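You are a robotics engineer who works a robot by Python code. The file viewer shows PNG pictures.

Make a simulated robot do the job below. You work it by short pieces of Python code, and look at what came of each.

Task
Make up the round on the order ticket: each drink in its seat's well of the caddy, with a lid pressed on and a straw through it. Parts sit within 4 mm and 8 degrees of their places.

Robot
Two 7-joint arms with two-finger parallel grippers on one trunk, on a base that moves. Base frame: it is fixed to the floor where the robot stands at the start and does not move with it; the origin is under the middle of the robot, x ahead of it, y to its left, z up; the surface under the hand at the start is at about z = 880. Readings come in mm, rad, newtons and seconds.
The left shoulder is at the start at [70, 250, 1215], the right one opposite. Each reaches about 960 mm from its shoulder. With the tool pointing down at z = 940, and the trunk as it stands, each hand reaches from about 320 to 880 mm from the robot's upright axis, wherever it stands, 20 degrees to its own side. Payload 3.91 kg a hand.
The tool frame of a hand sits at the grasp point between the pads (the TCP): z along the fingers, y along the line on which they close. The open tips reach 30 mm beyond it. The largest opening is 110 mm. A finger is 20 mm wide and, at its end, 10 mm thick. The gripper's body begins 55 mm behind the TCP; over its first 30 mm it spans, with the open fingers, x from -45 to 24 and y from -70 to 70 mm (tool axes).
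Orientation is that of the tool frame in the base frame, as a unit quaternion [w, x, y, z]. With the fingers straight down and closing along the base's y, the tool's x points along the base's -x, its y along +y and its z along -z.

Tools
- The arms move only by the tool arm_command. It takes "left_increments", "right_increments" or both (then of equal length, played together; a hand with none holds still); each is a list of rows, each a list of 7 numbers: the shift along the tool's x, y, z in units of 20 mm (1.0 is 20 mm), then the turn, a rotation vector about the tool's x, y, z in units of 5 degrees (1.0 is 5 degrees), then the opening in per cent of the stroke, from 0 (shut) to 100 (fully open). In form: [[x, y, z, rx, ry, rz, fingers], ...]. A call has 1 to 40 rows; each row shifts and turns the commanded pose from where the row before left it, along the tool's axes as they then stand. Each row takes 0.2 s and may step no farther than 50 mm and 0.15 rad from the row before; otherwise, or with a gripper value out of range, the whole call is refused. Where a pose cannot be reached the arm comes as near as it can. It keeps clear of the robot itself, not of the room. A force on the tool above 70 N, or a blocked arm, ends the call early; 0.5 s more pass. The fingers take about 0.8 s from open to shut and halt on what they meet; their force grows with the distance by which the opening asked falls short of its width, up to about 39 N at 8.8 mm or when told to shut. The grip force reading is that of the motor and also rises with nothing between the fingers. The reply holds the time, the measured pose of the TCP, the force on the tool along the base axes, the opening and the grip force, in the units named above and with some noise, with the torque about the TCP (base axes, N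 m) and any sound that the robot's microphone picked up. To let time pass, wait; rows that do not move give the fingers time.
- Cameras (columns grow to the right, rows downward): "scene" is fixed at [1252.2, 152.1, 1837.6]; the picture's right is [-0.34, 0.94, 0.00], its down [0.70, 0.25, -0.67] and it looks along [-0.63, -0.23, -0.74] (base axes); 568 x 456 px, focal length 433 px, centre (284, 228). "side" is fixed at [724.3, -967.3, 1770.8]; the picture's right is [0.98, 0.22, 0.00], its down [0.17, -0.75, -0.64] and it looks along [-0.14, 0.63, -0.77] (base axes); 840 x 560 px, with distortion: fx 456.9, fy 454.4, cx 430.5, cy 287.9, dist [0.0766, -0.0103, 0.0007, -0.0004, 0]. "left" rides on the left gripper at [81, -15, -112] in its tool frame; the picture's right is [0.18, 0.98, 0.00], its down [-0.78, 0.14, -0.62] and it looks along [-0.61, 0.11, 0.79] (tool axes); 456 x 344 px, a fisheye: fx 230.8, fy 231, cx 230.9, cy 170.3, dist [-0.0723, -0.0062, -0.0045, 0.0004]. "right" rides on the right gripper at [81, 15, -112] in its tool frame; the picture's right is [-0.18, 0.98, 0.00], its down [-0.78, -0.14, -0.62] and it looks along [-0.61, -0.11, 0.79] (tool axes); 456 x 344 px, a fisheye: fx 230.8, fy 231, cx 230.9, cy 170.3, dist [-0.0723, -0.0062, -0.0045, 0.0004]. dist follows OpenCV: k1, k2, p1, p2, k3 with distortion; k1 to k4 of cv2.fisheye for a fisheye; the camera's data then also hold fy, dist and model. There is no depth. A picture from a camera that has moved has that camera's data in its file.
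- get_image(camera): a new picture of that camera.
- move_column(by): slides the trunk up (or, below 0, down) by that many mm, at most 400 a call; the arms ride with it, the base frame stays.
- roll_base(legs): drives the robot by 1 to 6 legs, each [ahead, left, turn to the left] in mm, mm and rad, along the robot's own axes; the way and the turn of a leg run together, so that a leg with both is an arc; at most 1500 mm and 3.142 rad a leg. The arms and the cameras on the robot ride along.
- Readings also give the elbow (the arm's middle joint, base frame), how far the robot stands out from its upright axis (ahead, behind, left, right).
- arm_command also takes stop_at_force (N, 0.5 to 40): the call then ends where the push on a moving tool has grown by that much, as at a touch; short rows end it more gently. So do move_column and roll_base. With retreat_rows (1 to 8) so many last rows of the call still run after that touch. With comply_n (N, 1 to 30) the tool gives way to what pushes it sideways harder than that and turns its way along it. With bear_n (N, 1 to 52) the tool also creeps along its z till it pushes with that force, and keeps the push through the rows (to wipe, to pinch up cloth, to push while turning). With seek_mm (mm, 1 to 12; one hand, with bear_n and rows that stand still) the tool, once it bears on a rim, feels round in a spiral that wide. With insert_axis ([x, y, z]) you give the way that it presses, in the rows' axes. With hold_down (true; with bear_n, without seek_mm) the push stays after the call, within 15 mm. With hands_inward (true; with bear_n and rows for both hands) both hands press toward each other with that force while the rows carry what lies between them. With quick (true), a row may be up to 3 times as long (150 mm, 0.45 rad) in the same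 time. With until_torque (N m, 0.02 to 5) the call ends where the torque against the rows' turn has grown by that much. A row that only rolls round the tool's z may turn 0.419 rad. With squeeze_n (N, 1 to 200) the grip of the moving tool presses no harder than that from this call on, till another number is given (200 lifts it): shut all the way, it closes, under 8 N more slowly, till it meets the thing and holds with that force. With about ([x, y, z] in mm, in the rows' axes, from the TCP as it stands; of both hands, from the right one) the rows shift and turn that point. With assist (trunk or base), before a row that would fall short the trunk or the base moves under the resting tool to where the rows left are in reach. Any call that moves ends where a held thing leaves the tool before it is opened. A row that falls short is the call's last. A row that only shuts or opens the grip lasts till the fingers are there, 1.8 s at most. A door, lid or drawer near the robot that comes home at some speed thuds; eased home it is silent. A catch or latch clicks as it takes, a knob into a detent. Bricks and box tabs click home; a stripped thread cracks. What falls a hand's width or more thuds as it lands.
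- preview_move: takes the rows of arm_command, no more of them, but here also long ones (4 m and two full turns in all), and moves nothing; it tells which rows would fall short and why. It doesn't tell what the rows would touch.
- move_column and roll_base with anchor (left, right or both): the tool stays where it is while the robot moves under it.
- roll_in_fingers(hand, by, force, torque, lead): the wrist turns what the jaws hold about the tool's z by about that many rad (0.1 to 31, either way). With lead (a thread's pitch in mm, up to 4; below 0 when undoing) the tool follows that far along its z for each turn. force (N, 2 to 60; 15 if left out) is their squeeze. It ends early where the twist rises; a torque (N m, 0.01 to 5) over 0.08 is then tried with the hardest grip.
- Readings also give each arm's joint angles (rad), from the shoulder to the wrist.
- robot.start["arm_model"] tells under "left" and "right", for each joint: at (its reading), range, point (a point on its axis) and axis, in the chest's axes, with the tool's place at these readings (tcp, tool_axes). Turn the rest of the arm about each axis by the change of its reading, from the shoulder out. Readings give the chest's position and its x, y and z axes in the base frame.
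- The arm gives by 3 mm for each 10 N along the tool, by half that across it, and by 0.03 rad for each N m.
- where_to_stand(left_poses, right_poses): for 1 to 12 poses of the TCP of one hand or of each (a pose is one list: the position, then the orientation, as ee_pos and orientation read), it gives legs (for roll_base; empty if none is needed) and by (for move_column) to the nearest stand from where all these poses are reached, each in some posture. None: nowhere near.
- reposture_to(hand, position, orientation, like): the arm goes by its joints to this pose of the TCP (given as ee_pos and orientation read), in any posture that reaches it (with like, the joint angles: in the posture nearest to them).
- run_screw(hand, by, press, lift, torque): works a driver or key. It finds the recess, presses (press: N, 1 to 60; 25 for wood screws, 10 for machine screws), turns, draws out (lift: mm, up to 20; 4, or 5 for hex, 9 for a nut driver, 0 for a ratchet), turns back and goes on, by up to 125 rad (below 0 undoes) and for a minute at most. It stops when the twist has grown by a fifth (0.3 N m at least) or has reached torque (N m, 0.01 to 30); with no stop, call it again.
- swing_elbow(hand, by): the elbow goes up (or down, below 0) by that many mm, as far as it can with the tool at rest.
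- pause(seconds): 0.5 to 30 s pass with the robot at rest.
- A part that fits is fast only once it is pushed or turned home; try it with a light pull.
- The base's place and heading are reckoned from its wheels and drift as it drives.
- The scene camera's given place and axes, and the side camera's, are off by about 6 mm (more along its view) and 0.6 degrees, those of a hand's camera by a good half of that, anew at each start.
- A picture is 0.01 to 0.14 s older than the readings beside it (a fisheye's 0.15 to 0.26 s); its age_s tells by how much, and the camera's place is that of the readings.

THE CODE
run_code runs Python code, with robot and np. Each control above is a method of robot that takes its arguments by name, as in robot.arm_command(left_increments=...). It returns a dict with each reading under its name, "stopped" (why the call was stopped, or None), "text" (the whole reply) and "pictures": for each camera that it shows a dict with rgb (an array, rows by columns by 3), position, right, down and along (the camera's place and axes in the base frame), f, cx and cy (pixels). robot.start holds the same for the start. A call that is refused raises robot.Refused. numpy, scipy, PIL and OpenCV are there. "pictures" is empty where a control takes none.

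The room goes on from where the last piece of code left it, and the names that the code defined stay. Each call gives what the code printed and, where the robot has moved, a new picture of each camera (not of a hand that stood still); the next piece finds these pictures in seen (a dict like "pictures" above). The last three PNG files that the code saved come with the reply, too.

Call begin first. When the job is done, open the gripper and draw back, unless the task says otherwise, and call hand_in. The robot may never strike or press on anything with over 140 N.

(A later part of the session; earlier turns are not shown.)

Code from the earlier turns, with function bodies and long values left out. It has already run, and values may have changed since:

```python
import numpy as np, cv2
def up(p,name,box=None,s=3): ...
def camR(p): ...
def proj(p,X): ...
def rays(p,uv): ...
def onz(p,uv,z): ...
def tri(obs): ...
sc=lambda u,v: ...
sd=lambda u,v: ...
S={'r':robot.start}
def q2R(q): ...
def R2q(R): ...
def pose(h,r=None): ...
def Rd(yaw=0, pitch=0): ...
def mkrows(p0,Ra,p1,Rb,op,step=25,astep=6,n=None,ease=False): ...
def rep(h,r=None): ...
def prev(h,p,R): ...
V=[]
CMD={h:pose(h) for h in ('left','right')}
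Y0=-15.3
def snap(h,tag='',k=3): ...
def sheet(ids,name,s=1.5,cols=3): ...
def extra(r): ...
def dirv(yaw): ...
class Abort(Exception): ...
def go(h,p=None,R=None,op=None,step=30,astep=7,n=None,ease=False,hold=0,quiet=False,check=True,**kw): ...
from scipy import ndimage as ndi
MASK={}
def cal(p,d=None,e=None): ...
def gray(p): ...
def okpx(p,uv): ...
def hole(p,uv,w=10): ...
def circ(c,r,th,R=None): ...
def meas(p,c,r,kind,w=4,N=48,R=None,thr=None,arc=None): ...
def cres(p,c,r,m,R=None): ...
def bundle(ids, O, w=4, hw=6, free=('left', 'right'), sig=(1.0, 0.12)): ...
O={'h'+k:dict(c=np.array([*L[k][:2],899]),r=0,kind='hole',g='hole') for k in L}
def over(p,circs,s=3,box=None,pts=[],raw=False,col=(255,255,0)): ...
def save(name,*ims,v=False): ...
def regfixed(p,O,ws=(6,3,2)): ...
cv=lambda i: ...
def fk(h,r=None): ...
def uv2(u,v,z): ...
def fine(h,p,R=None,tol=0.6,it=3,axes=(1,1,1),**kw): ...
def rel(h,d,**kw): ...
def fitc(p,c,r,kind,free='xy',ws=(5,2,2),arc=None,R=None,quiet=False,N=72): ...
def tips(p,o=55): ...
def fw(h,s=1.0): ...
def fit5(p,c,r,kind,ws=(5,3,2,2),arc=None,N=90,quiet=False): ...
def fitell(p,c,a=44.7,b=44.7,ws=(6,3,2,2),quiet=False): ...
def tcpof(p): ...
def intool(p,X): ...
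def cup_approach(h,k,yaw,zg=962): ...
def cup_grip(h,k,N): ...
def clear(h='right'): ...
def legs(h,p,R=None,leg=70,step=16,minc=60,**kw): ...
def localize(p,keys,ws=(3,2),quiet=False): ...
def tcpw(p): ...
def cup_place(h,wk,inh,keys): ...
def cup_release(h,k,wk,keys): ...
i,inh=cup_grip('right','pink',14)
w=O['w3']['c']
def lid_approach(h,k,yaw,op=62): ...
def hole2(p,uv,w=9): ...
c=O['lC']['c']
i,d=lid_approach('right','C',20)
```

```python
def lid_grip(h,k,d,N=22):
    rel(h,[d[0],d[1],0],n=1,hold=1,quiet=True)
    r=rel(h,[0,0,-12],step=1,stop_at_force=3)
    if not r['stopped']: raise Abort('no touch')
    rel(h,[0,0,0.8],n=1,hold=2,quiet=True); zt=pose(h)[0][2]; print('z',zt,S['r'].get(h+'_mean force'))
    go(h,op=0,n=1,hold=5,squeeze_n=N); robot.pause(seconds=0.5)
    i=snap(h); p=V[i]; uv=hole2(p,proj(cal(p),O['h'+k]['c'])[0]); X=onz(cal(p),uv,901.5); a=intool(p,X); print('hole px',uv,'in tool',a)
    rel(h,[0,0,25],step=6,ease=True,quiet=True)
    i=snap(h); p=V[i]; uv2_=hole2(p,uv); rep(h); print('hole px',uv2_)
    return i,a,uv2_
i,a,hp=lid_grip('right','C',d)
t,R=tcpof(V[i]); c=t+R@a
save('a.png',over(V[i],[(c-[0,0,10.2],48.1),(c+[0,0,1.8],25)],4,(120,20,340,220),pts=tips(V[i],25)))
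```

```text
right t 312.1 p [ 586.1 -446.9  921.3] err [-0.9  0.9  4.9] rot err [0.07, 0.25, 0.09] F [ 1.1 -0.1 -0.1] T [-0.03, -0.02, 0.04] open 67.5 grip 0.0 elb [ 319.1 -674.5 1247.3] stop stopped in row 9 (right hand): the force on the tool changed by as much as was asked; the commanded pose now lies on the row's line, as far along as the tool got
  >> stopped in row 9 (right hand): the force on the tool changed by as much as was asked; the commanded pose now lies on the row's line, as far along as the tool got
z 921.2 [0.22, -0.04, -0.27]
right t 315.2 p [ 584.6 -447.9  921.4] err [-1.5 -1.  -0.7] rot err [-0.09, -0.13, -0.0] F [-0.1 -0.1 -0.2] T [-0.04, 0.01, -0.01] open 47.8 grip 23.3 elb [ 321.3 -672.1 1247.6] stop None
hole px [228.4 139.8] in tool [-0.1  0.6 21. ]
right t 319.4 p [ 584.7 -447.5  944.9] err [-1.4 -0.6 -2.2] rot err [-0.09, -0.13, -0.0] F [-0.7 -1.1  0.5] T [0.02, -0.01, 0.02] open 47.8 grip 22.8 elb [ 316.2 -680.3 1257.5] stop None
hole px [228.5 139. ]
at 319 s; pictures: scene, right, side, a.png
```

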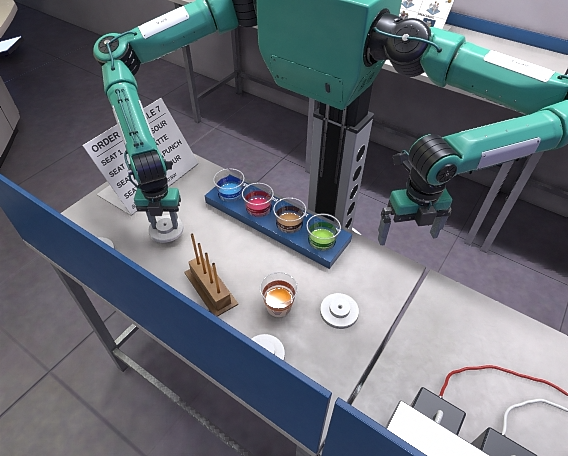

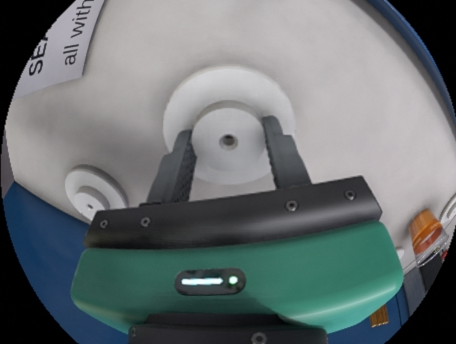

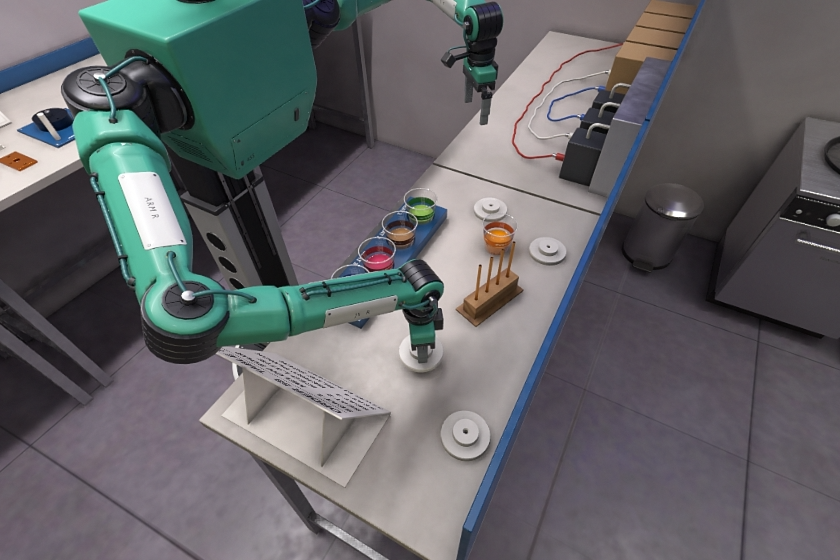

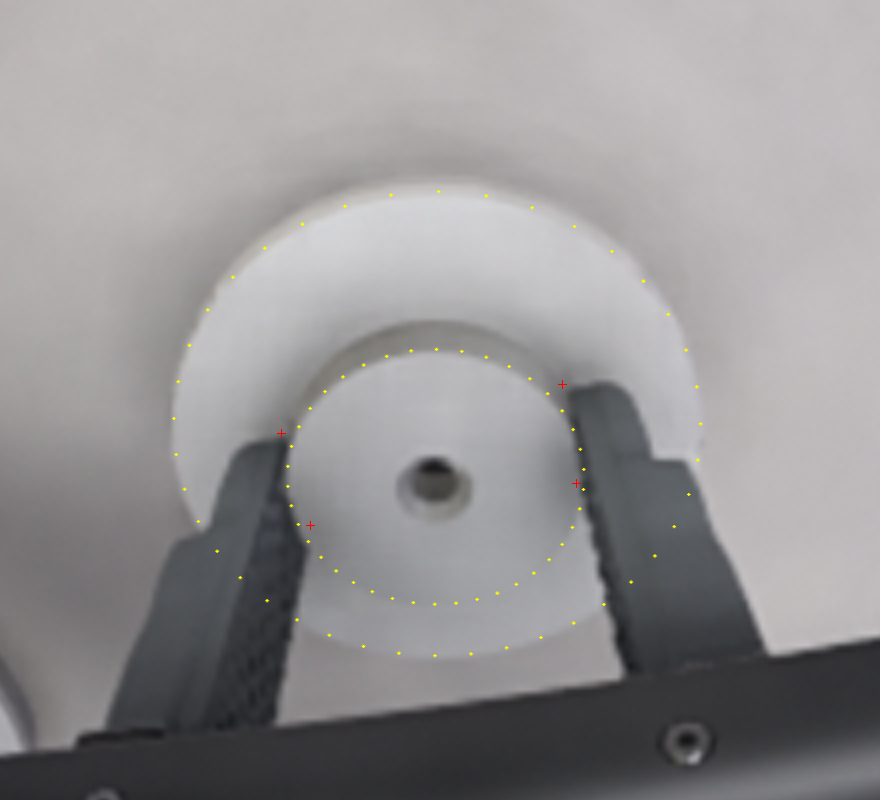

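```python
def lidmask(p,a):
    t,R=tcpof(p); c=t+R@a; q=cal(p); m=MASK[p['cam']].astype(np.uint8).copy(); th=np.arange(60)*np.pi/30
    P_=np.vstack([proj(q,circ(c-[0,0,21],49.5,th)),proj(q,circ(c-[0,0,10],49.5,th))])
    cv2.fillPoly(m,[cv2.convexHull(np.round(P_).astype(np.int32))],0)
    for s in(-1,1):
        F=[t+R@np.array([x,s*y,z]) for x in(-13,13) for y in(22,44) for z in(-60,31)]
        cv2.fillPoly(m,[cv2.convexHull(np.round(proj(q,F)).astype(np.int32))],0)
    p['mask']=cv2.erode(m,np.ones((3,3),np.uint8))>0
def lid_align(h,k,a,keys,z=1029,it=3):
    c=O[k]['c']
    for n_ in range(it):
        i=snap(h); p=V[i]; lidmask(p,a); localize(p,keys); t,R=tcpw(p); x=t+R@(a+[0,0,15]); d=np.array([*(c[:2]-x[:2]),z-t[2]]); print('  lid off',-d,'tilt',np.round(np.degrees(R[:2,2]),2).tolist())
        if np.linalg.norm(d[:2])>7: raise Abort('off')
        if np.linalg.norm(d[:2])<0.6 and abs(d[2])<3: break
        rel(h,d,step=8,hold=1,quiet=True)
    save('a.png',over(p,[(O[q]['c'],O[q]['r']) for q in keys]+[(x+[0,0,5],48.1)],3,(0,0,456,230)))
    return i
rel('right',[0,0,115],step=25,ease=True,quiet=True)
c=O['blue']['c']
legs('right',[c[0],c[1],1060],Rd(Y0),leg=120,step=25)
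fine('right',[c[0],c[1],1060],Rd(Y0),tol=1.5,it=1)
rel('right',[0,0,-31],step=10,ease=True,quiet=True)
i=lid_align('right','blue',a,['blue','pink','latte','green','w4','w3'])
```

```text
leg 1 [ 487.5 -390.2 1061.3] elb [ 299.6 -706.4 1304.8] clear [150.9 137.5 195.9] open 47.8
  leg 2 [ 388.7 -333.3 1060.1] elb [ 308.9 -690.4 1281.4] clear [125.8 120.3 221.7] open 47.8
fine right at [ 388.7 -333.3 1060.1] off [-1.4 -0.5  0.1] tilt [-0.02, -0.11] F [ 0.1 -0.6  0. ]
  loc [0.48, -1.08, 0.53, 0.01, -0.0, -0.03] n [33, 20, 31]
  lid off [-1.1 -0.2 -1.3] tilt [-0.08, -0.13]
  loc [-0.05, -1.4, 0.41, 0.02, -0.01, -0.03] n [32, 17, 31]
  lid off [ 1.1  1.  -1.2] tilt [0.01, -0.02]
  loc [-0.62, -1.4, 1.1, 0.01, -0.03, -0.03] n [33, 19, 30]
  lid off [0.6 0.  0.6] tilt [-0.0, -0.03]
at 331 s; pictures: scene, right, side, a.png
```

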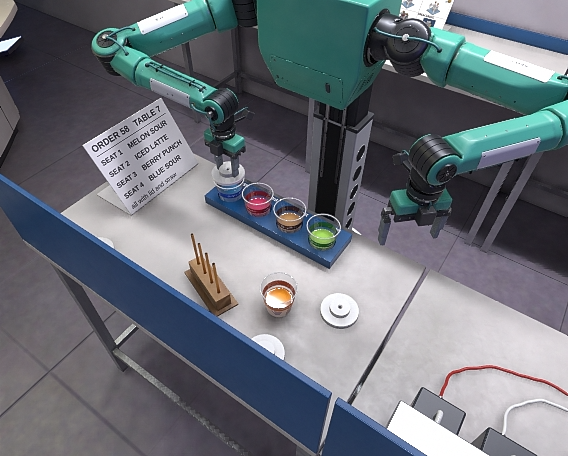

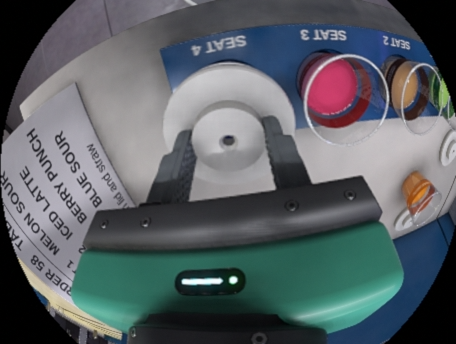

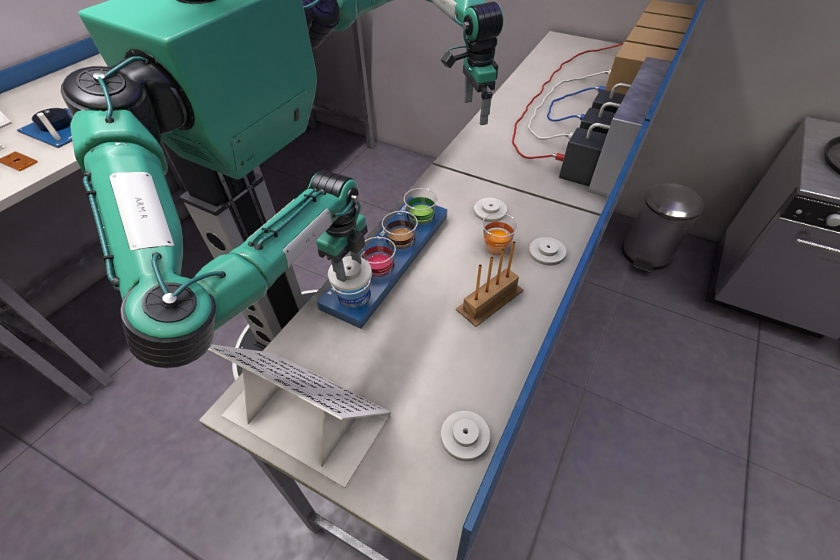

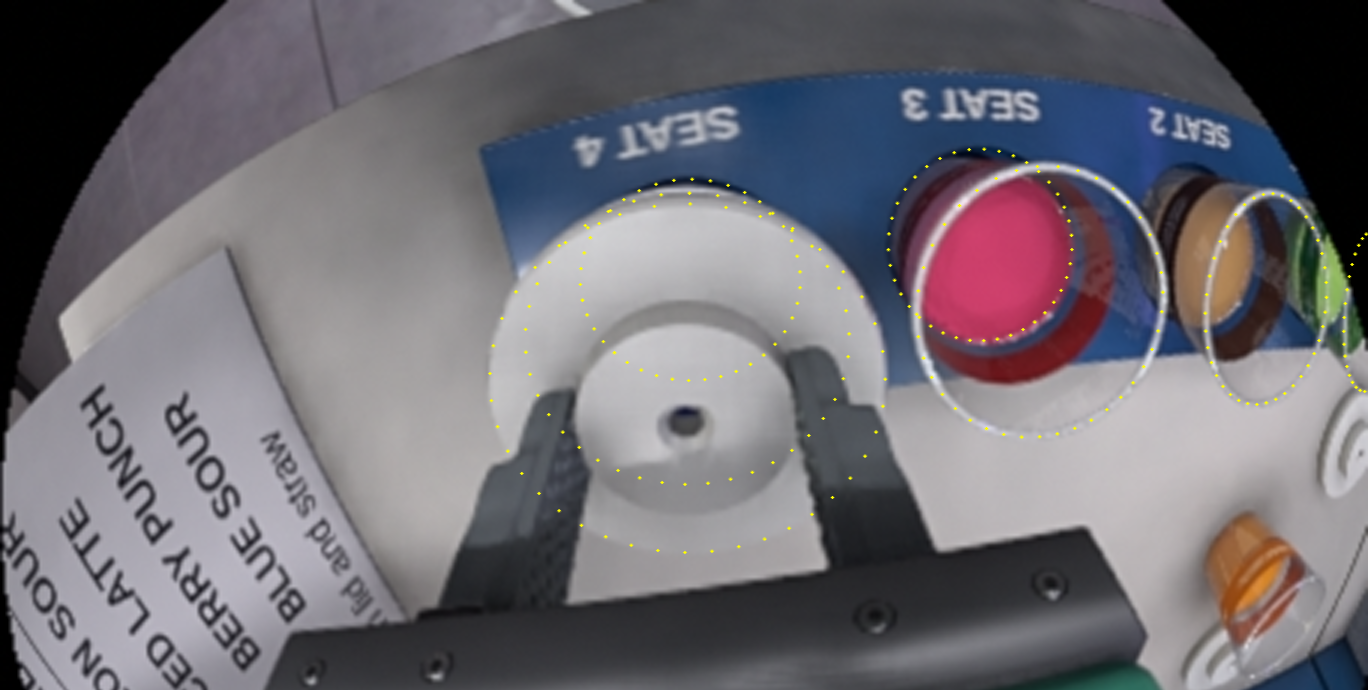

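```python
def lid_look(h,k,a,keys):
    i=snap(h); p=V[i]; lidmask(p,a); localize(p,keys,quiet=True); t,R=tcpw(p); x=t+R@(a+[0,0,15])
    print('  tcp z',round(t[2],1),'lid off',x[:2]-O[k]['c'][:2],'hole px',hole2(p,hp),'F',S['r'][h+'_mean force'],'T',S['r'][h+'_torque']); return i
keys=['pink','latte','w3']
rel('right',[0,0,-10],step=4,stop_at_force=3,quiet=True); lid_look('right','blue',a,keys)
r=rel('right',[0,0,-16],step=1,stop_at_force=4); i=lid_look('right','blue',a,keys)
PSn=dict(robot.get_image(camera='side')['pictures']['side'],cam='side'); PCn=dict(robot.get_image(camera='scene')['pictures']['scene'],cam='scene')
save('a.png',over(PSn,[],8,(320,240,400,320)),over(PCn,[],8,(200,140,280,220)))
```

```text
tcp z 1020.3 lid off [-0.5  0.8] hole px [228.  139.8] F [0.16, 0.21, -0.44] T [0.01, 0.02, -0.02]
right t 336.7 p [ 391.2 -332.2 1008.8] err [1.1 1.3 3.3] rot err [-0.23, 0.03, -0.1] F [-1.  -0.2  1.7] T [-0.08, 0.03, -0.01] open 47.8 grip 22.7 elb [ 303.4 -689.3 1253.4] stop stopped in row 16 (right hand): the force on the tool changed by as much as was asked; the commanded pose now lies on the row's line, as far along as the tool got
  >> heard: snap
  >> stopped in row 16 (right hand): the force on the tool changed by as much as was asked; the commanded pose now lies on the row's line, as far along as the tool got
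  tcp z 1007.3 lid off [0.9 0.2] hole px [228.1 139.8] F [-1.3, -0.72, 2.19] T [-0.05, 0.03, 0.01]
at 338 s; pictures: scene, right, side, a.png
```

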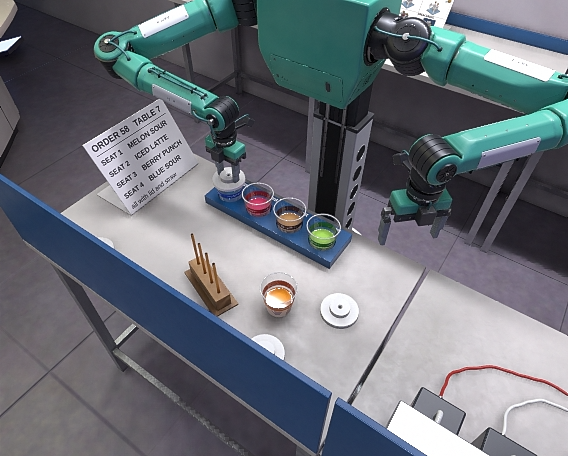

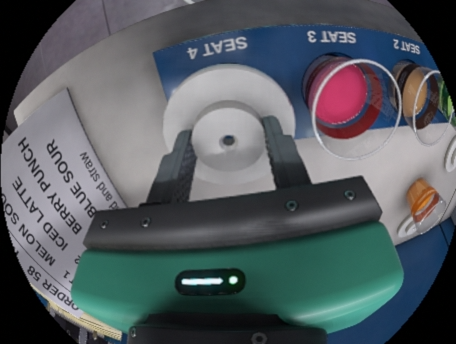

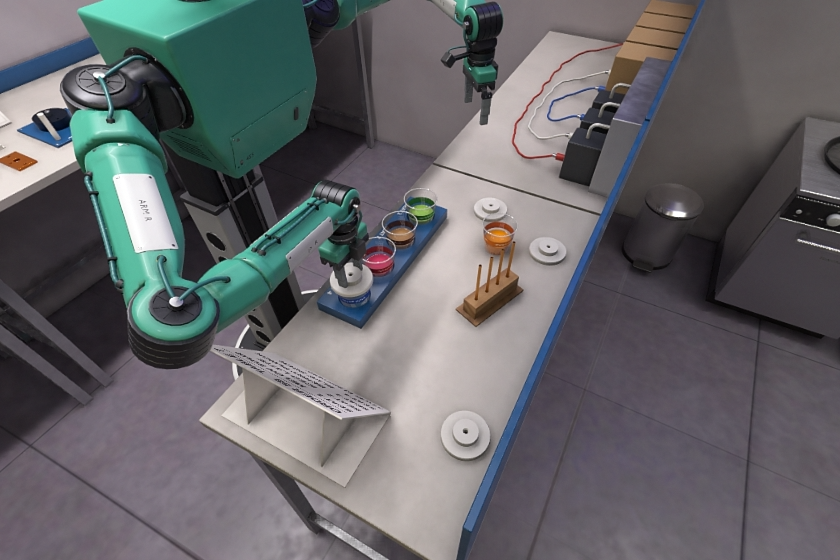

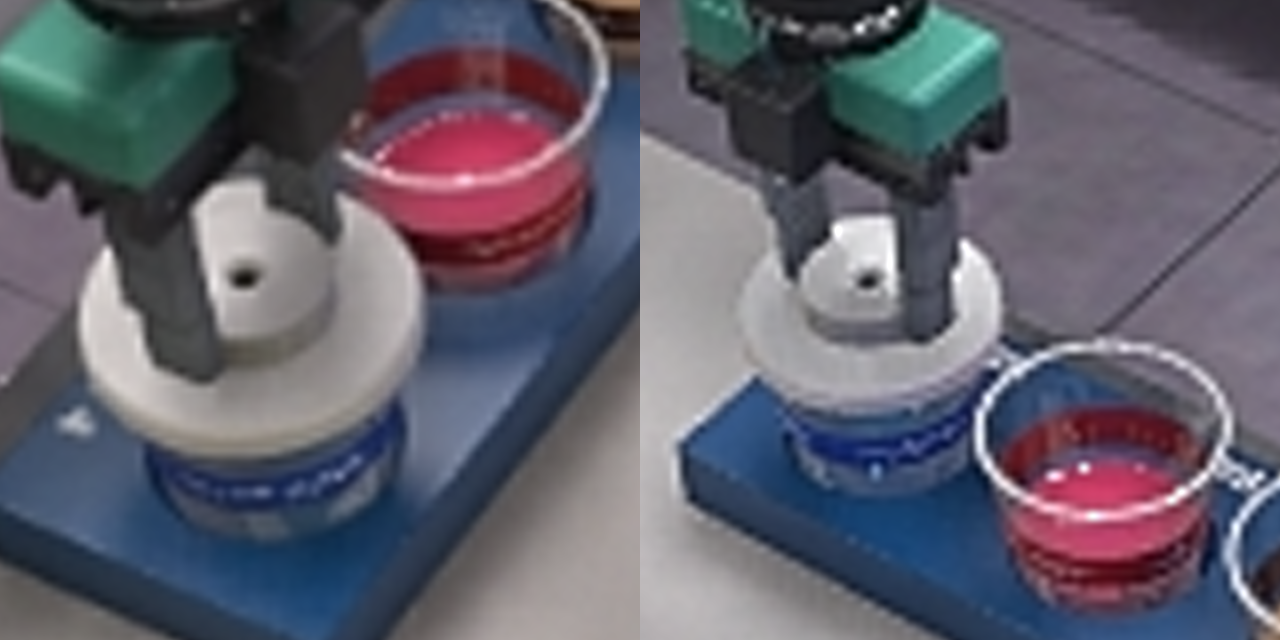

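```python
def press(h,Fmax=15,nmax=9):
    for k in range(nmax):
        r=rel(h,[0,0,-1],n=1,hold=3,quiet=True); F=np.array(r[h+'_mean force']); print('  z',pose(h)[0],'F',F,[l for l in r['text'].split('\n') if 'heard' in l])
        if F[2]>Fmax: return k+1
    return nmax
n_=press('right'); i=lid_look('right','blue',a,keys)
```

```text
z [ 391.  -332.2 1008.8] F [ 0.6 -0.9  4.3] []
  z [ 390.9 -332.2 1008.8] F [ 0.3 -0.7  4.2] []
  z [ 390.5 -331.9 1008. ] F [ 2.8 -0.2  7.2] []
  z [ 390.7 -332.  1007.9] F [0.3 0.5 9.7] []
  z [ 390.7 -331.8 1007.8] F [ 0.4 -1.5 15.2] []
  tcp z 1006.9 lid off [1.  0.3] hole px [228.2 139.9] F [-0.02, -1.67, 14.65] T [-0.06, 0.02, 0.06]
at 343 s; pictures: scene, side
```

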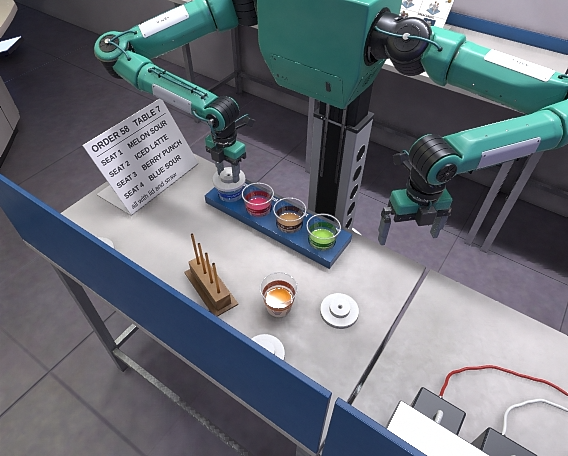

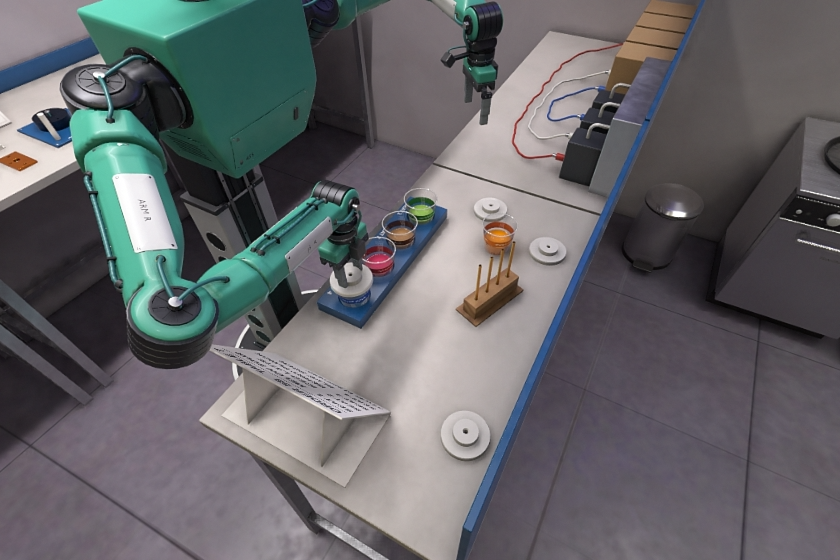

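```python
rel('right',[0,0,5],n=3,hold=2,quiet=True); print(pose('right')[0],S['r']['right_mean force'])
r=rel('right',[0,0,8],step=1,hold=2,stop_at_force=5)
i=lid_look('right','blue',a,keys); r=robot.pause(seconds=3); print(r['right_mean force'])
PSn2=dict(robot.get_image(camera='side')['pictures']['side'],cam='side'); PCn2=dict(robot.get_image(camera='scene')['pictures']['scene'],cam='scene')
save('a.png',np.hstack([over(PSn,[],8,(320,250,400,320)),over(PSn2,[],8,(320,250,400,320))]),np.hstack([over(PCn,[],8,(200,150,280,220)),over(PCn2,[],8,(200,150,280,220))]),v=True)
```

```text
[ 390.7 -331.8 1007.8] [0.78, -0.21, 3.54]
right t 346.5 p [ 389.6 -332.8 1015. ] err [-1.6 -0.6 -1.8] rot err [0.11, -0.02, 0.0] F [-0.2  0.8 -1.4] T [-0.01, -0.03, 0.01] open 47.1 grip 19.0 elb [ 304.3 -690.1 1257.6] stop None
  tcp z 1014.7 lid off [-0.5 -0.1] hole px [228.2 139.8] F [-0.3, -0.09, -0.87] T [0.0, 0.02, -0.01]
[-0.01, 0.13, -1.27]
at 351 s; pictures: scene, right, side, a.png
```

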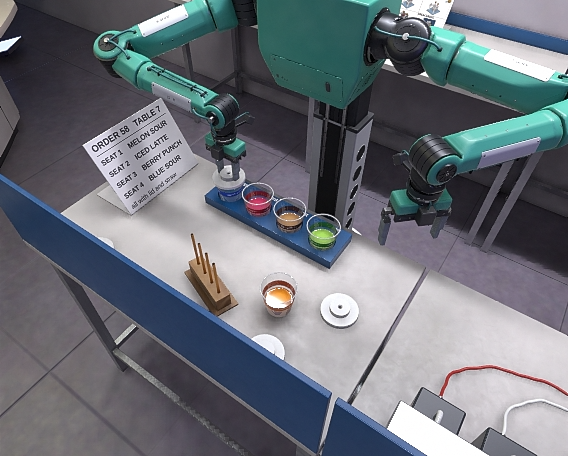

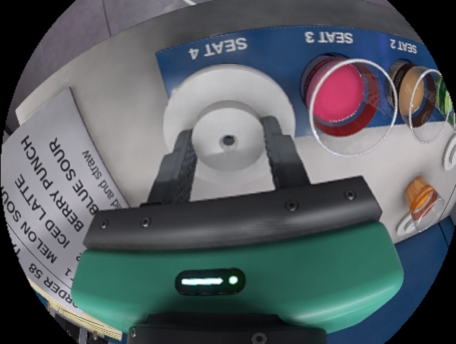

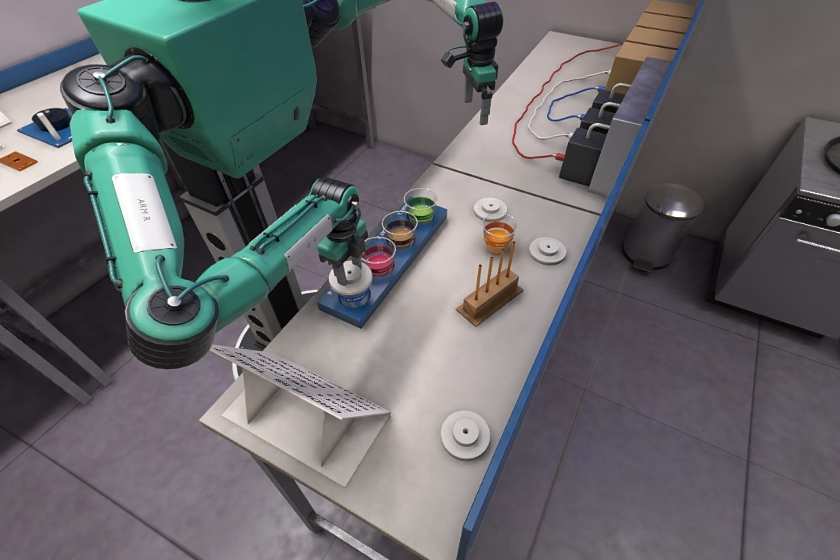

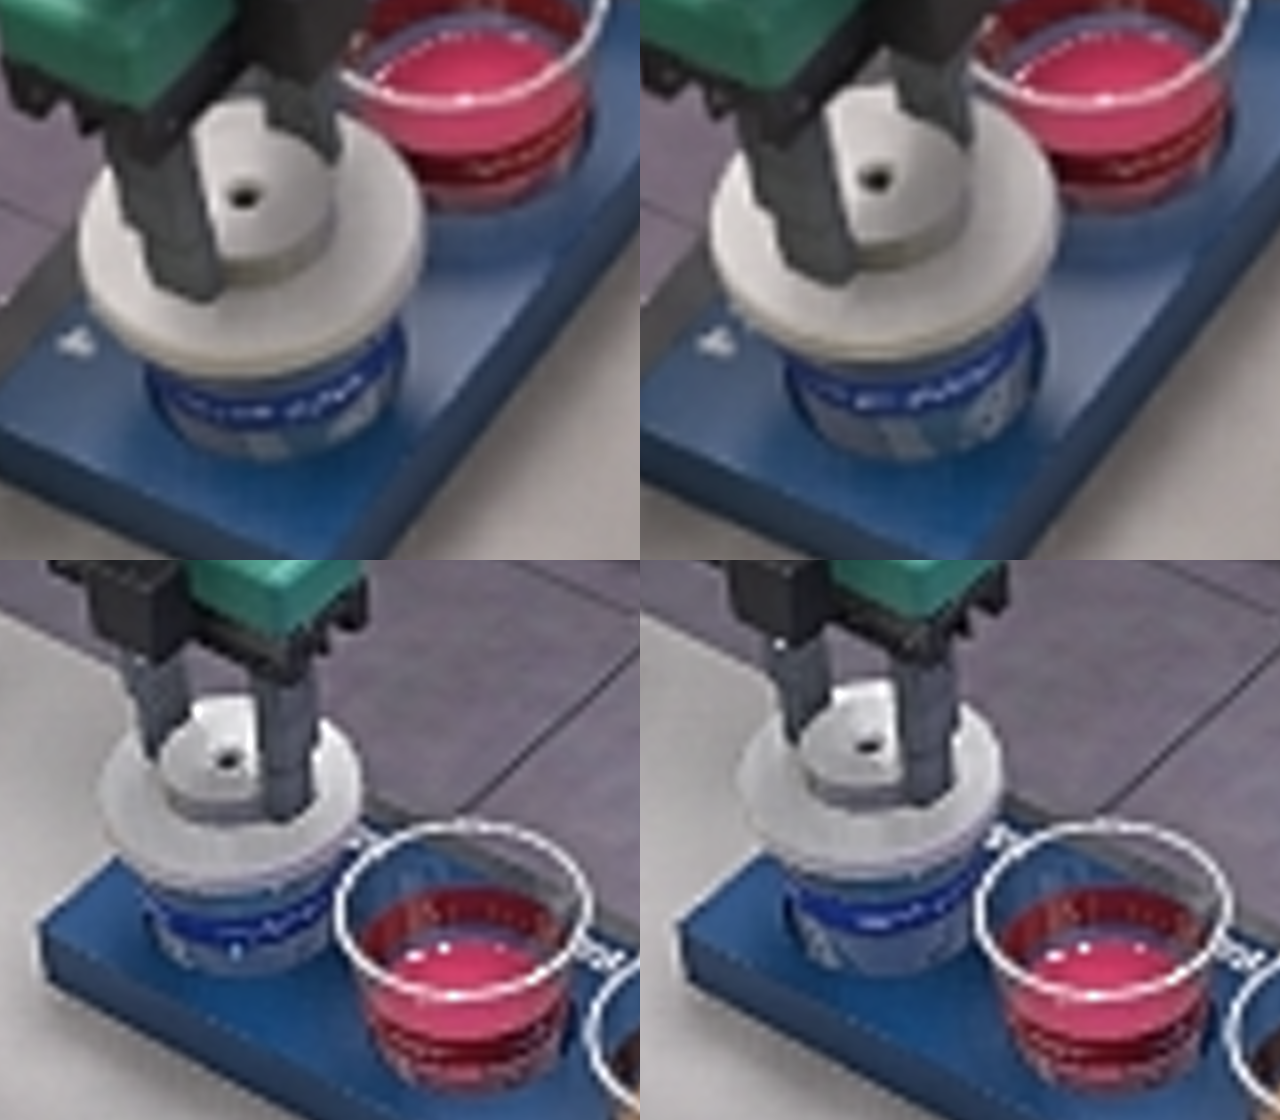

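```python
def lid_finish(h,k,wk,keys,d=(0,0)):
    rel(h,[d[0],d[1],0],n=1,hold=1,quiet=True)
    r=rel(h,[0,0,-12],step=1,stop_at_force=4)
    if not r['stopped']: raise Abort('no touch')
    rel(h,[0,0,-0.7],n=1,hold=2,quiet=True); print(S['r'][h+'_mean force'])
    go(h,op=62,n=1,hold=3,quiet=True); rel(h,[0,0,20],step=7,ease=True,quiet=True); rel(h,[0,0,40],op=100,step=15,quiet=True)
    i=snap(h); p=V[i]; localize(p,keys); c=np.array([*O[wk]['c'][:2],976.5]); x=fitc(p,c,48.1,'down','xyz'); uv=hole2(p,proj(cal(p,e=p.get('e')),x[:3]+[0,0,10.2])[0],6); X=onz(cal(p,e=p.get('e')),uv,986.8); print('  hole',X,'off well',X[:2]-O[wk]['c'][:2])
    O['top_'+k]=dict(c=np.array([*X[:2],976.6]),r=48.1,kind='down',g='top'); return i
i=lid_finish('right','blue','w4',keys,(0.8,0.3))
save('a.png',over(V[i],[(O['top_blue']['c'],48.1),(O['top_blue']['c']+[0,0,12],25)],3,(0,0,456,230)))
c=O['lD']['c']
legs('right',uv2(700,-330,1090),Rd(Y0),leg=140,step=30)
legs('right',[c[0],c[1],1030],Rd(Y0),leg=100,step=25)
```

```text
right t 353.5 p [ 390.8 -332.  1009.2] err [-1.2 -0.1  4.4] rot err [0.02, 0.11, -0.0] F [-0.2 -0.3 -1.2] T [0.03, 0.01, 0.01] open 47.0 grip 23.0 elb [ 303.2 -690.2 1252.4] stop stopped in row 10 (right hand): the force on the tool changed by as much as was asked; the commanded pose now lies on the row's line, as far along as the tool got
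  >> stopped in row 10 (right hand): the force on the tool changed by as much as was asked; the commanded pose now lies on the row's line, as far along as the tool got
[0.7, -0.44, 1.48]
  loc [-0.17, -0.33, 1.38, -0.02, -0.03, -0.03] n [38, 36, 28]
  fit [ 389.4 -331.7  979.5   48.1] n 63 res 0.3
  hole [ 390.9 -332.6  986.8] off well [ 0.1 -0.2]
  leg 1 [ 491.8 -415.2 1078.1] elb [ 281.  -720.9 1303.5] clear [156.4 141.4 184. ] open 109.8
  leg 2 [ 593.7 -496.7 1089.8] elb [ 288.8 -716.8 1312.2] clear [160.4 148.5 142.2] open 109.8
  leg 1 [ 651.5 -549.6 1061.6] elb [ 312.2 -695.3 1300.2] clear [146.8 135.  118.3] open 109.8
  leg 2 [ 710.9 -599.7 1029.8] elb [ 345.8 -662.2 1284. ] clear [124.1 117.  132.6] open 109.8
at 365 s; pictures: scene, right, side, a.png
```

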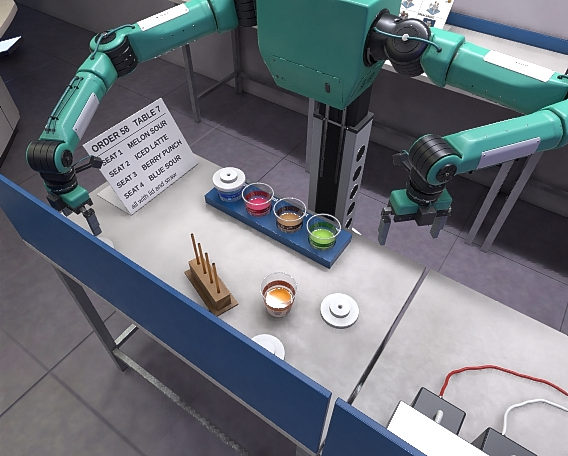

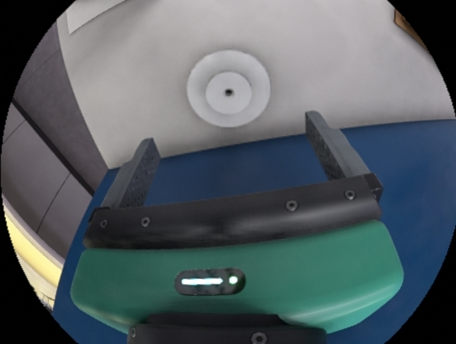

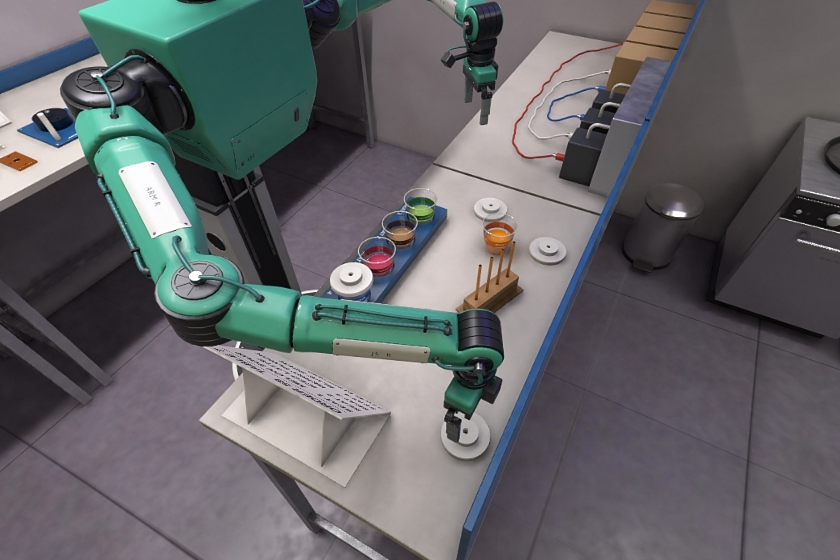

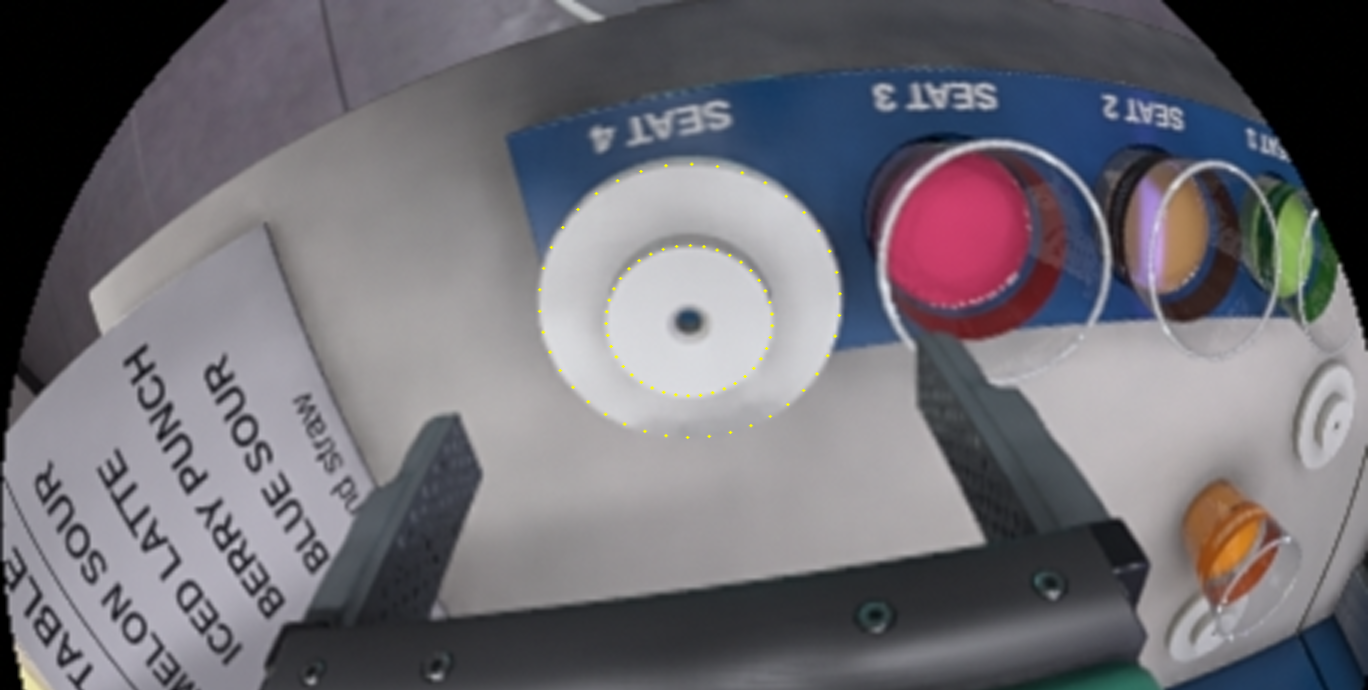

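```python
r=robot.swing_elbow(hand='right',by=60); S['r']=r; rep('right'); print(clear())
legs('right',[c[0],c[1],975],leg=30,step=15)
i,d=lid_approach('right','D',Y0); print(clear())
if clear().min()<30: raise Abort('near ticket')
i,a,hp=lid_grip('right','D',d)
```

```text
right t 366.7 p [ 710.6 -600.4 1029.7] err [-1.1 -0.7 -0.3] rot err [0.07, -0.36, -0.21] F [ 0.2  0.  -0.1] T [-0.01, -0.02, 0.02] open 109.8 grip 0.0 elb [ 362.1 -652.3 1350.7] stop None
[187.2 147.5 133.7]
  leg 1 [ 712.8 -601.4 1003.2] elb [ 365.2 -647.8 1331.2] clear [169.7 127.8 127.2] open 109.8
  leg 2 [ 711.6 -598.6  974.6] elb [ 369.7 -641.2 1318.1] clear [157.2 112.8 121.1] open 109.8
fine right at [ 712.3 -600.8 1001.1] off [ 0.6 -1.1  1.1] tilt [0.08, 0.57] F [ 0.   0.4 -0.3]
  fit [ 711.4 -600.1  891.3   48.1] n 72 res 0.12
Traceback (most recent call last):
  File "code42", line 4, in <module>
    i,d=lid_approach('right','D',Y0); print(clear())
        ~~~~~~~~~~~~^^^^^^^^^^^^^^^^
  File "code35", line 7, in lid_approach
    i=snap(h); p=V[i]; x=fitc(p,c,48.1,'down'); uv=hole(p,proj(cal(p),O['h'+k]['c'])[0],5); print('  hole',onz(cal(p),uv,901.5))
                                                                                                           ~~~^^^^^^^^^^^^^^^^^
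  File "code2", line 34, in onz
    d=rays(p,uv); t=(z-p['position'][2])/d[:,2]; return (p['position']+d*t[:,None]).squeeze()
  File "code2", line 20, in rays
    x=(uv[:,0]-p['cx'])/fx; y=(uv[:,1]-p['cy'])/fy
                               ~~^^^^^
IndexError: index 1 is out of bounds for axis 1 with size 1
at 371 s; pictures: scene, right, side
```

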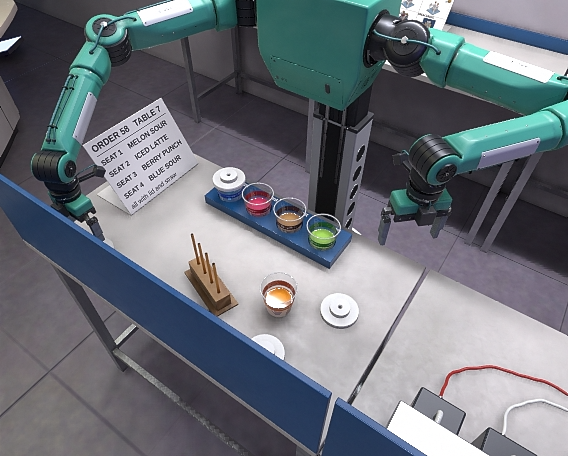

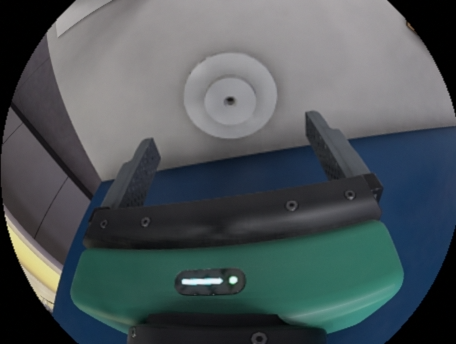

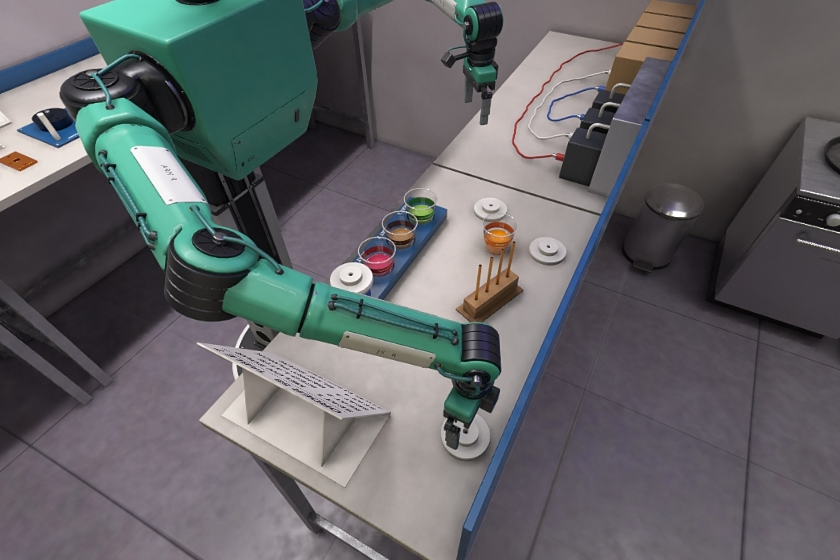

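```python
def lid_approach(h,k,yaw,op=62):
    c=O['l'+k]['c']; R=Rd(yaw)
    go(h,[c[0],c[1],1000],R,op=100,quiet=True); fine(h,[c[0],c[1],1000],R,tol=1.2,it=2)
    i=snap(h); p=V[i]; x=fitc(p,c,48.1,'down'); uv=hole2(p,proj(cal(p),O['h'+k]['c'])[0],7); X=onz(cal(p),uv,901.5); print('  hole',X)
    d=X[:2]-tcpof(p)[0][:2]; print('offset',d)
    if np.linalg.norm(X[:2]-c[:2])>4: raise Abort('lid not where expected')
    r=rel(h,[d[0],d[1],929-tcpof(p)[0][2]],step=10,op=op,stop_at_force=4)
    if r['stopped']: raise Abort('touched')
    i=snap(h); p=V[i]; uv=hole2(p,proj(cal(p),O['h'+k]['c'])[0]); X=onz(cal(p),uv,901.5); d=X[:2]-tcpof(p)[0][:2]; print('  hole',X,'offset',d)
    if np.linalg.norm(d)>4: raise Abort('off')
    return i,d
i,d=lid_approach('right','D',Y0); print(clear())
if clear().min()<30: raise Abort('near ticket')
i,a,hp=lid_grip('right','D',d)
t,R=tcpof(V[i]); c=t+R@a; print('tilt',np.degrees(R[:2,2]).round(2).tolist())
save('a.png',over(V[i],[(c-[0,0,10.2],48.1),(c+[0,0,1.8],25)],4,(120,20,340,220),pts=tips(V[i],25)))
```

```text
fine right at [ 711.2 -598.4 1001.2] off [-0.5  1.3  1.2] tilt [0.0, 0.0] F [-0.8  0.4  0.1]
  fit [ 713.1 -598.7  891.3   48.1] n 72 res 0.12
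  hole [ 711.8 -598.1  901.5]
offset [-0.7  0.5]
right t 377.8 p [ 710.4 -598.5  931.5] err [-1.1 -0.9  1.4] rot err [0.44, -0.17, 0.04] F [ 1.2 -0.1  0.6] T [0.0, 0.04, 0.0] open 68.6 grip 0.0 elb [ 378.5 -625.3 1285.8] stop None
  hole [ 711.8 -598.9  901.5] offset [ 0.5 -0.5]
[128.8  88.4 112.3]
right t 382.3 p [ 710.8 -598.2  920.7] err [-1.2 -0.1  2.6] rot err [0.44, -0.17, 0.04] F [1.  0.1 0.2] T [0.04, -0.01, 0.0] open 68.6 grip 0.0 elb [ 375.8 -621.5 1280.2] stop stopped in row 12 (right hand): the force on the tool changed by as much as was asked; the commanded pose now lies on the row's line, as far along as the tool got
  >> stopped in row 12 (right hand): the force on the tool changed by as much as was asked; the commanded pose now lies on the row's line, as far along as the tool got
z 922.1 [0.42, -0.05, 0.02]
right t 385.7 p [ 710.9 -598.5  922. ] err [ 0.1 -0.3  0.5] rot err [-0.11, 0.02, 0.0] F [ 1.1 -0.1 -0.2] T [-0.04, 0.01, 0.03] open 46.8 grip 23.1 elb [ 380.9 -620.  1279.4] stop None
hole px [229.  140.2] in tool [-0.5  0.9 21. ]
right t 389.9 p [ 712.4 -598.   947.1] err [1.6 0.2 0.6] rot err [-0.11, 0.02, 0.0] F [-0.5  0.3 -0.5] T [-0.04, -0.04, -0.03] open 46.8 grip 23.7 elb [ 370.4 -631.  1295.4] stop None
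hole px [229.  139.9]
tilt [-0.09, -0.09]
at 390 s; pictures: scene, right, side, a.png
```

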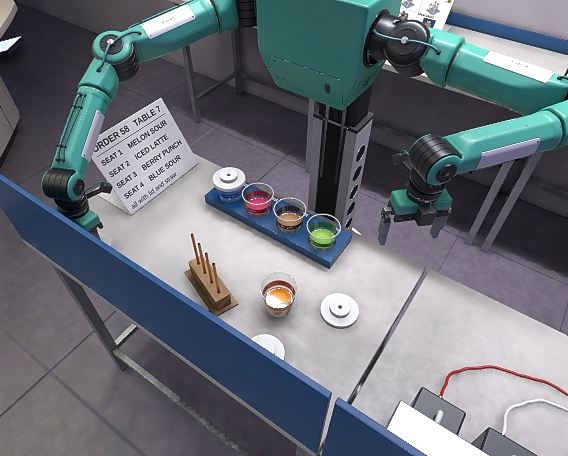

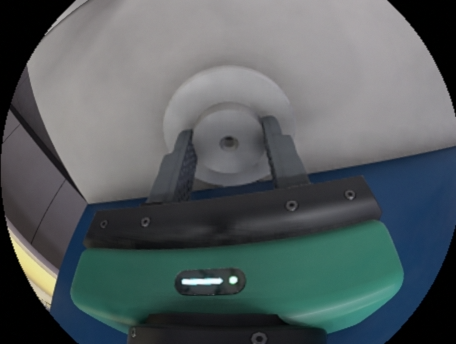

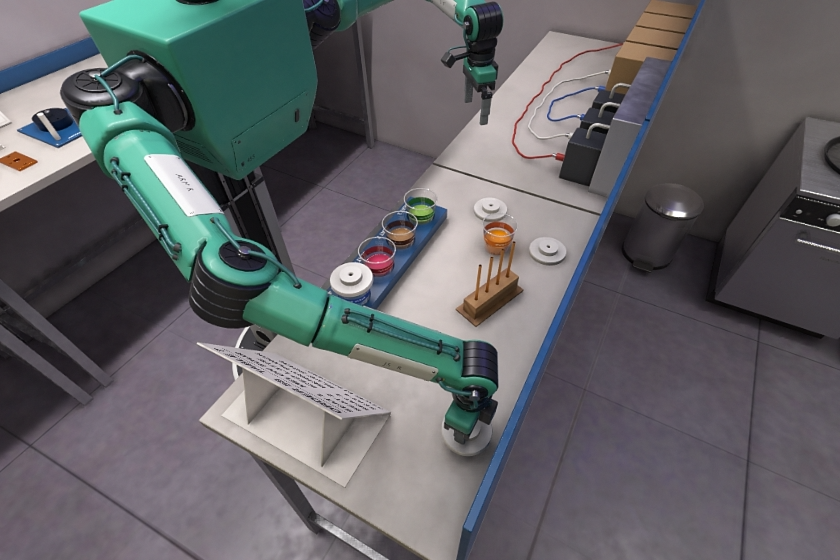

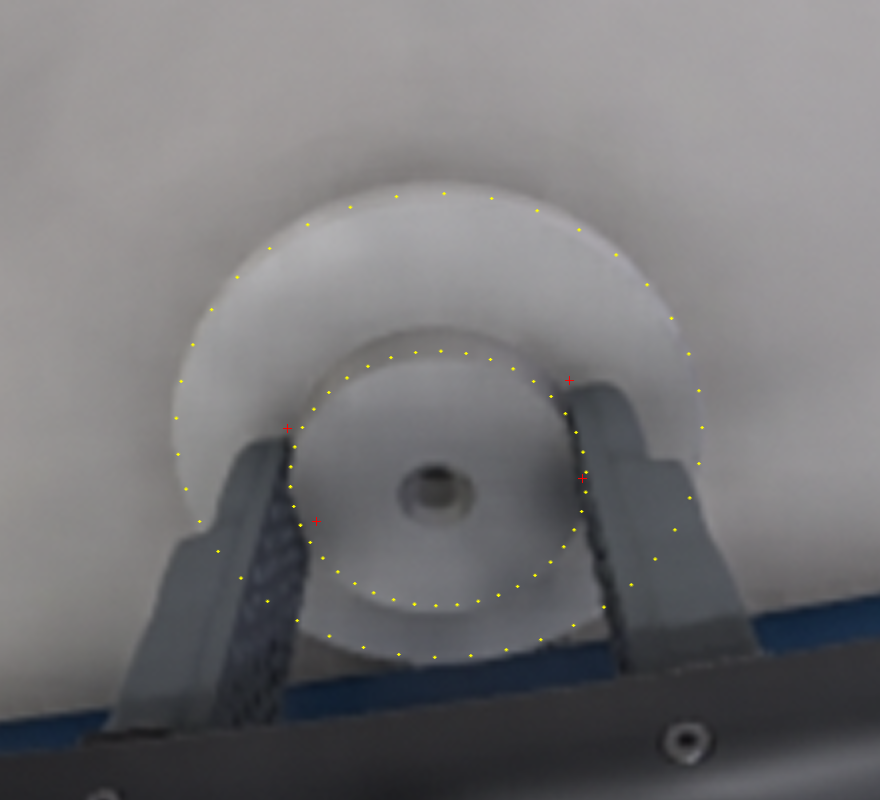

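```python
a=np.array([-1.3,0.5,21.])
legs('right',uv2(825,-395,1065),leg=130,step=25)
legs('right',uv2(640,-270,1065),leg=120,step=28)
c=O['pink']['c']
legs('right',[c[0],c[1],1060],Rd(Y0),leg=130,step=28)
fine('right',[c[0],c[1],1060],Rd(Y0),tol=1.5,it=1)
rel('right',[0,0,-31],step=10,ease=True,quiet=True)
keys=['latte','green','w2','top_blue','lA']
i=lid_align('right','pink',a,keys,it=4)
def lid_down(h,k,a,keys):
    r=rel(h,[0,0,-10],step=4,stop_at_force=3,quiet=True)
    i=lid_look(h,k,a,keys); t,R=tcpw(V[i]); d=O[k]['c'][:2]-(t+R@(a+[0,0,15]))[:2]
    if np.linalg.norm(d)>1: rel(h,[*(d*0.8),0],n=1,hold=1,quiet=True); lid_look(h,k,a,keys)
    r=rel(h,[0,0,-18],step=1,stop_at_force=5); return lid_look(h,k,a,keys)
i=lid_down('right','pink',a,keys)
```

```text
leg 1 [ 697.7 -593.3 1067.8] elb [ 346.5 -670.5 1368.5] clear [206.5 171.6 134.1] open 46.8
  leg 1 [ 623.7 -506.5 1063.5] elb [ 324.7 -685.6 1390.8] clear [222.4 189.2 133.2] open 46.8
  leg 2 [ 552.5 -423.6 1064.9] elb [ 327.1 -682.2 1406.1] clear [233.1 209.5 183.7] open 46.8
  leg 1 [ 485.  -324.8 1061.6] elb [ 365.  -643.4 1408.4] clear [240.5 232.6 250.6] open 46.8
  leg 2 [ 420.1 -225.3 1059.7] elb [ 417.6 -568.9 1396.4] clear [253.6 253.6 317.4] open 46.8
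fine right at [ 420.3 -229.4 1062.3] off [ 0.8 -1.8  2.3] tilt [0.36, 0.07] F [0.2 0.4 0.8]
  loc [0.53, -0.94, 0.51, 0.01, 0.0, -0.01] n [33, 26, 34, 31]
  lid off [ 2.3 -2.8 -1.8] tilt [0.28, -0.05]
  loc [-0.3, -1.39, 1.48, 0.01, -0.05, -0.03] n [35, 29, 29, 31]
  lid off [-0.3  0.4 -0.1] tilt [0.39, 0.07]
  tcp z 1019.4 lid off [ 0.  -0.1] hole px [228.6 141.1] F [0.26, -0.3, 0.29] T [0.0, 0.03, 0.03]
right t 409.5 p [ 417.8 -226.8 1008.6] err [1.3 0.3 5.5] rot err [-0.11, 0.02, -0.09] F [-0.7 -0.5 -0.2] T [-0.01, 0.02, -0.03] open 46.8 grip 23.4 elb [ 419.  -562.1 1360.3] stop stopped in row 15 (right hand): the force on the tool changed by as much as was asked; the commanded pose now lies on the row's line, as far along as the tool got
  >> heard: snap
  >> stopped in row 15 (right hand): the force on the tool changed by as much as was asked; the commanded pose now lies on the row's line, as far along as the tool got
  tcp z 1007.4 lid off [-0.2  0.7] hole px [228.6 141.4] F [0.37, -0.45, -1.0] T [0.01, -0.04, -0.02]
at 410 s; pictures: scene, right, side, a.png
```

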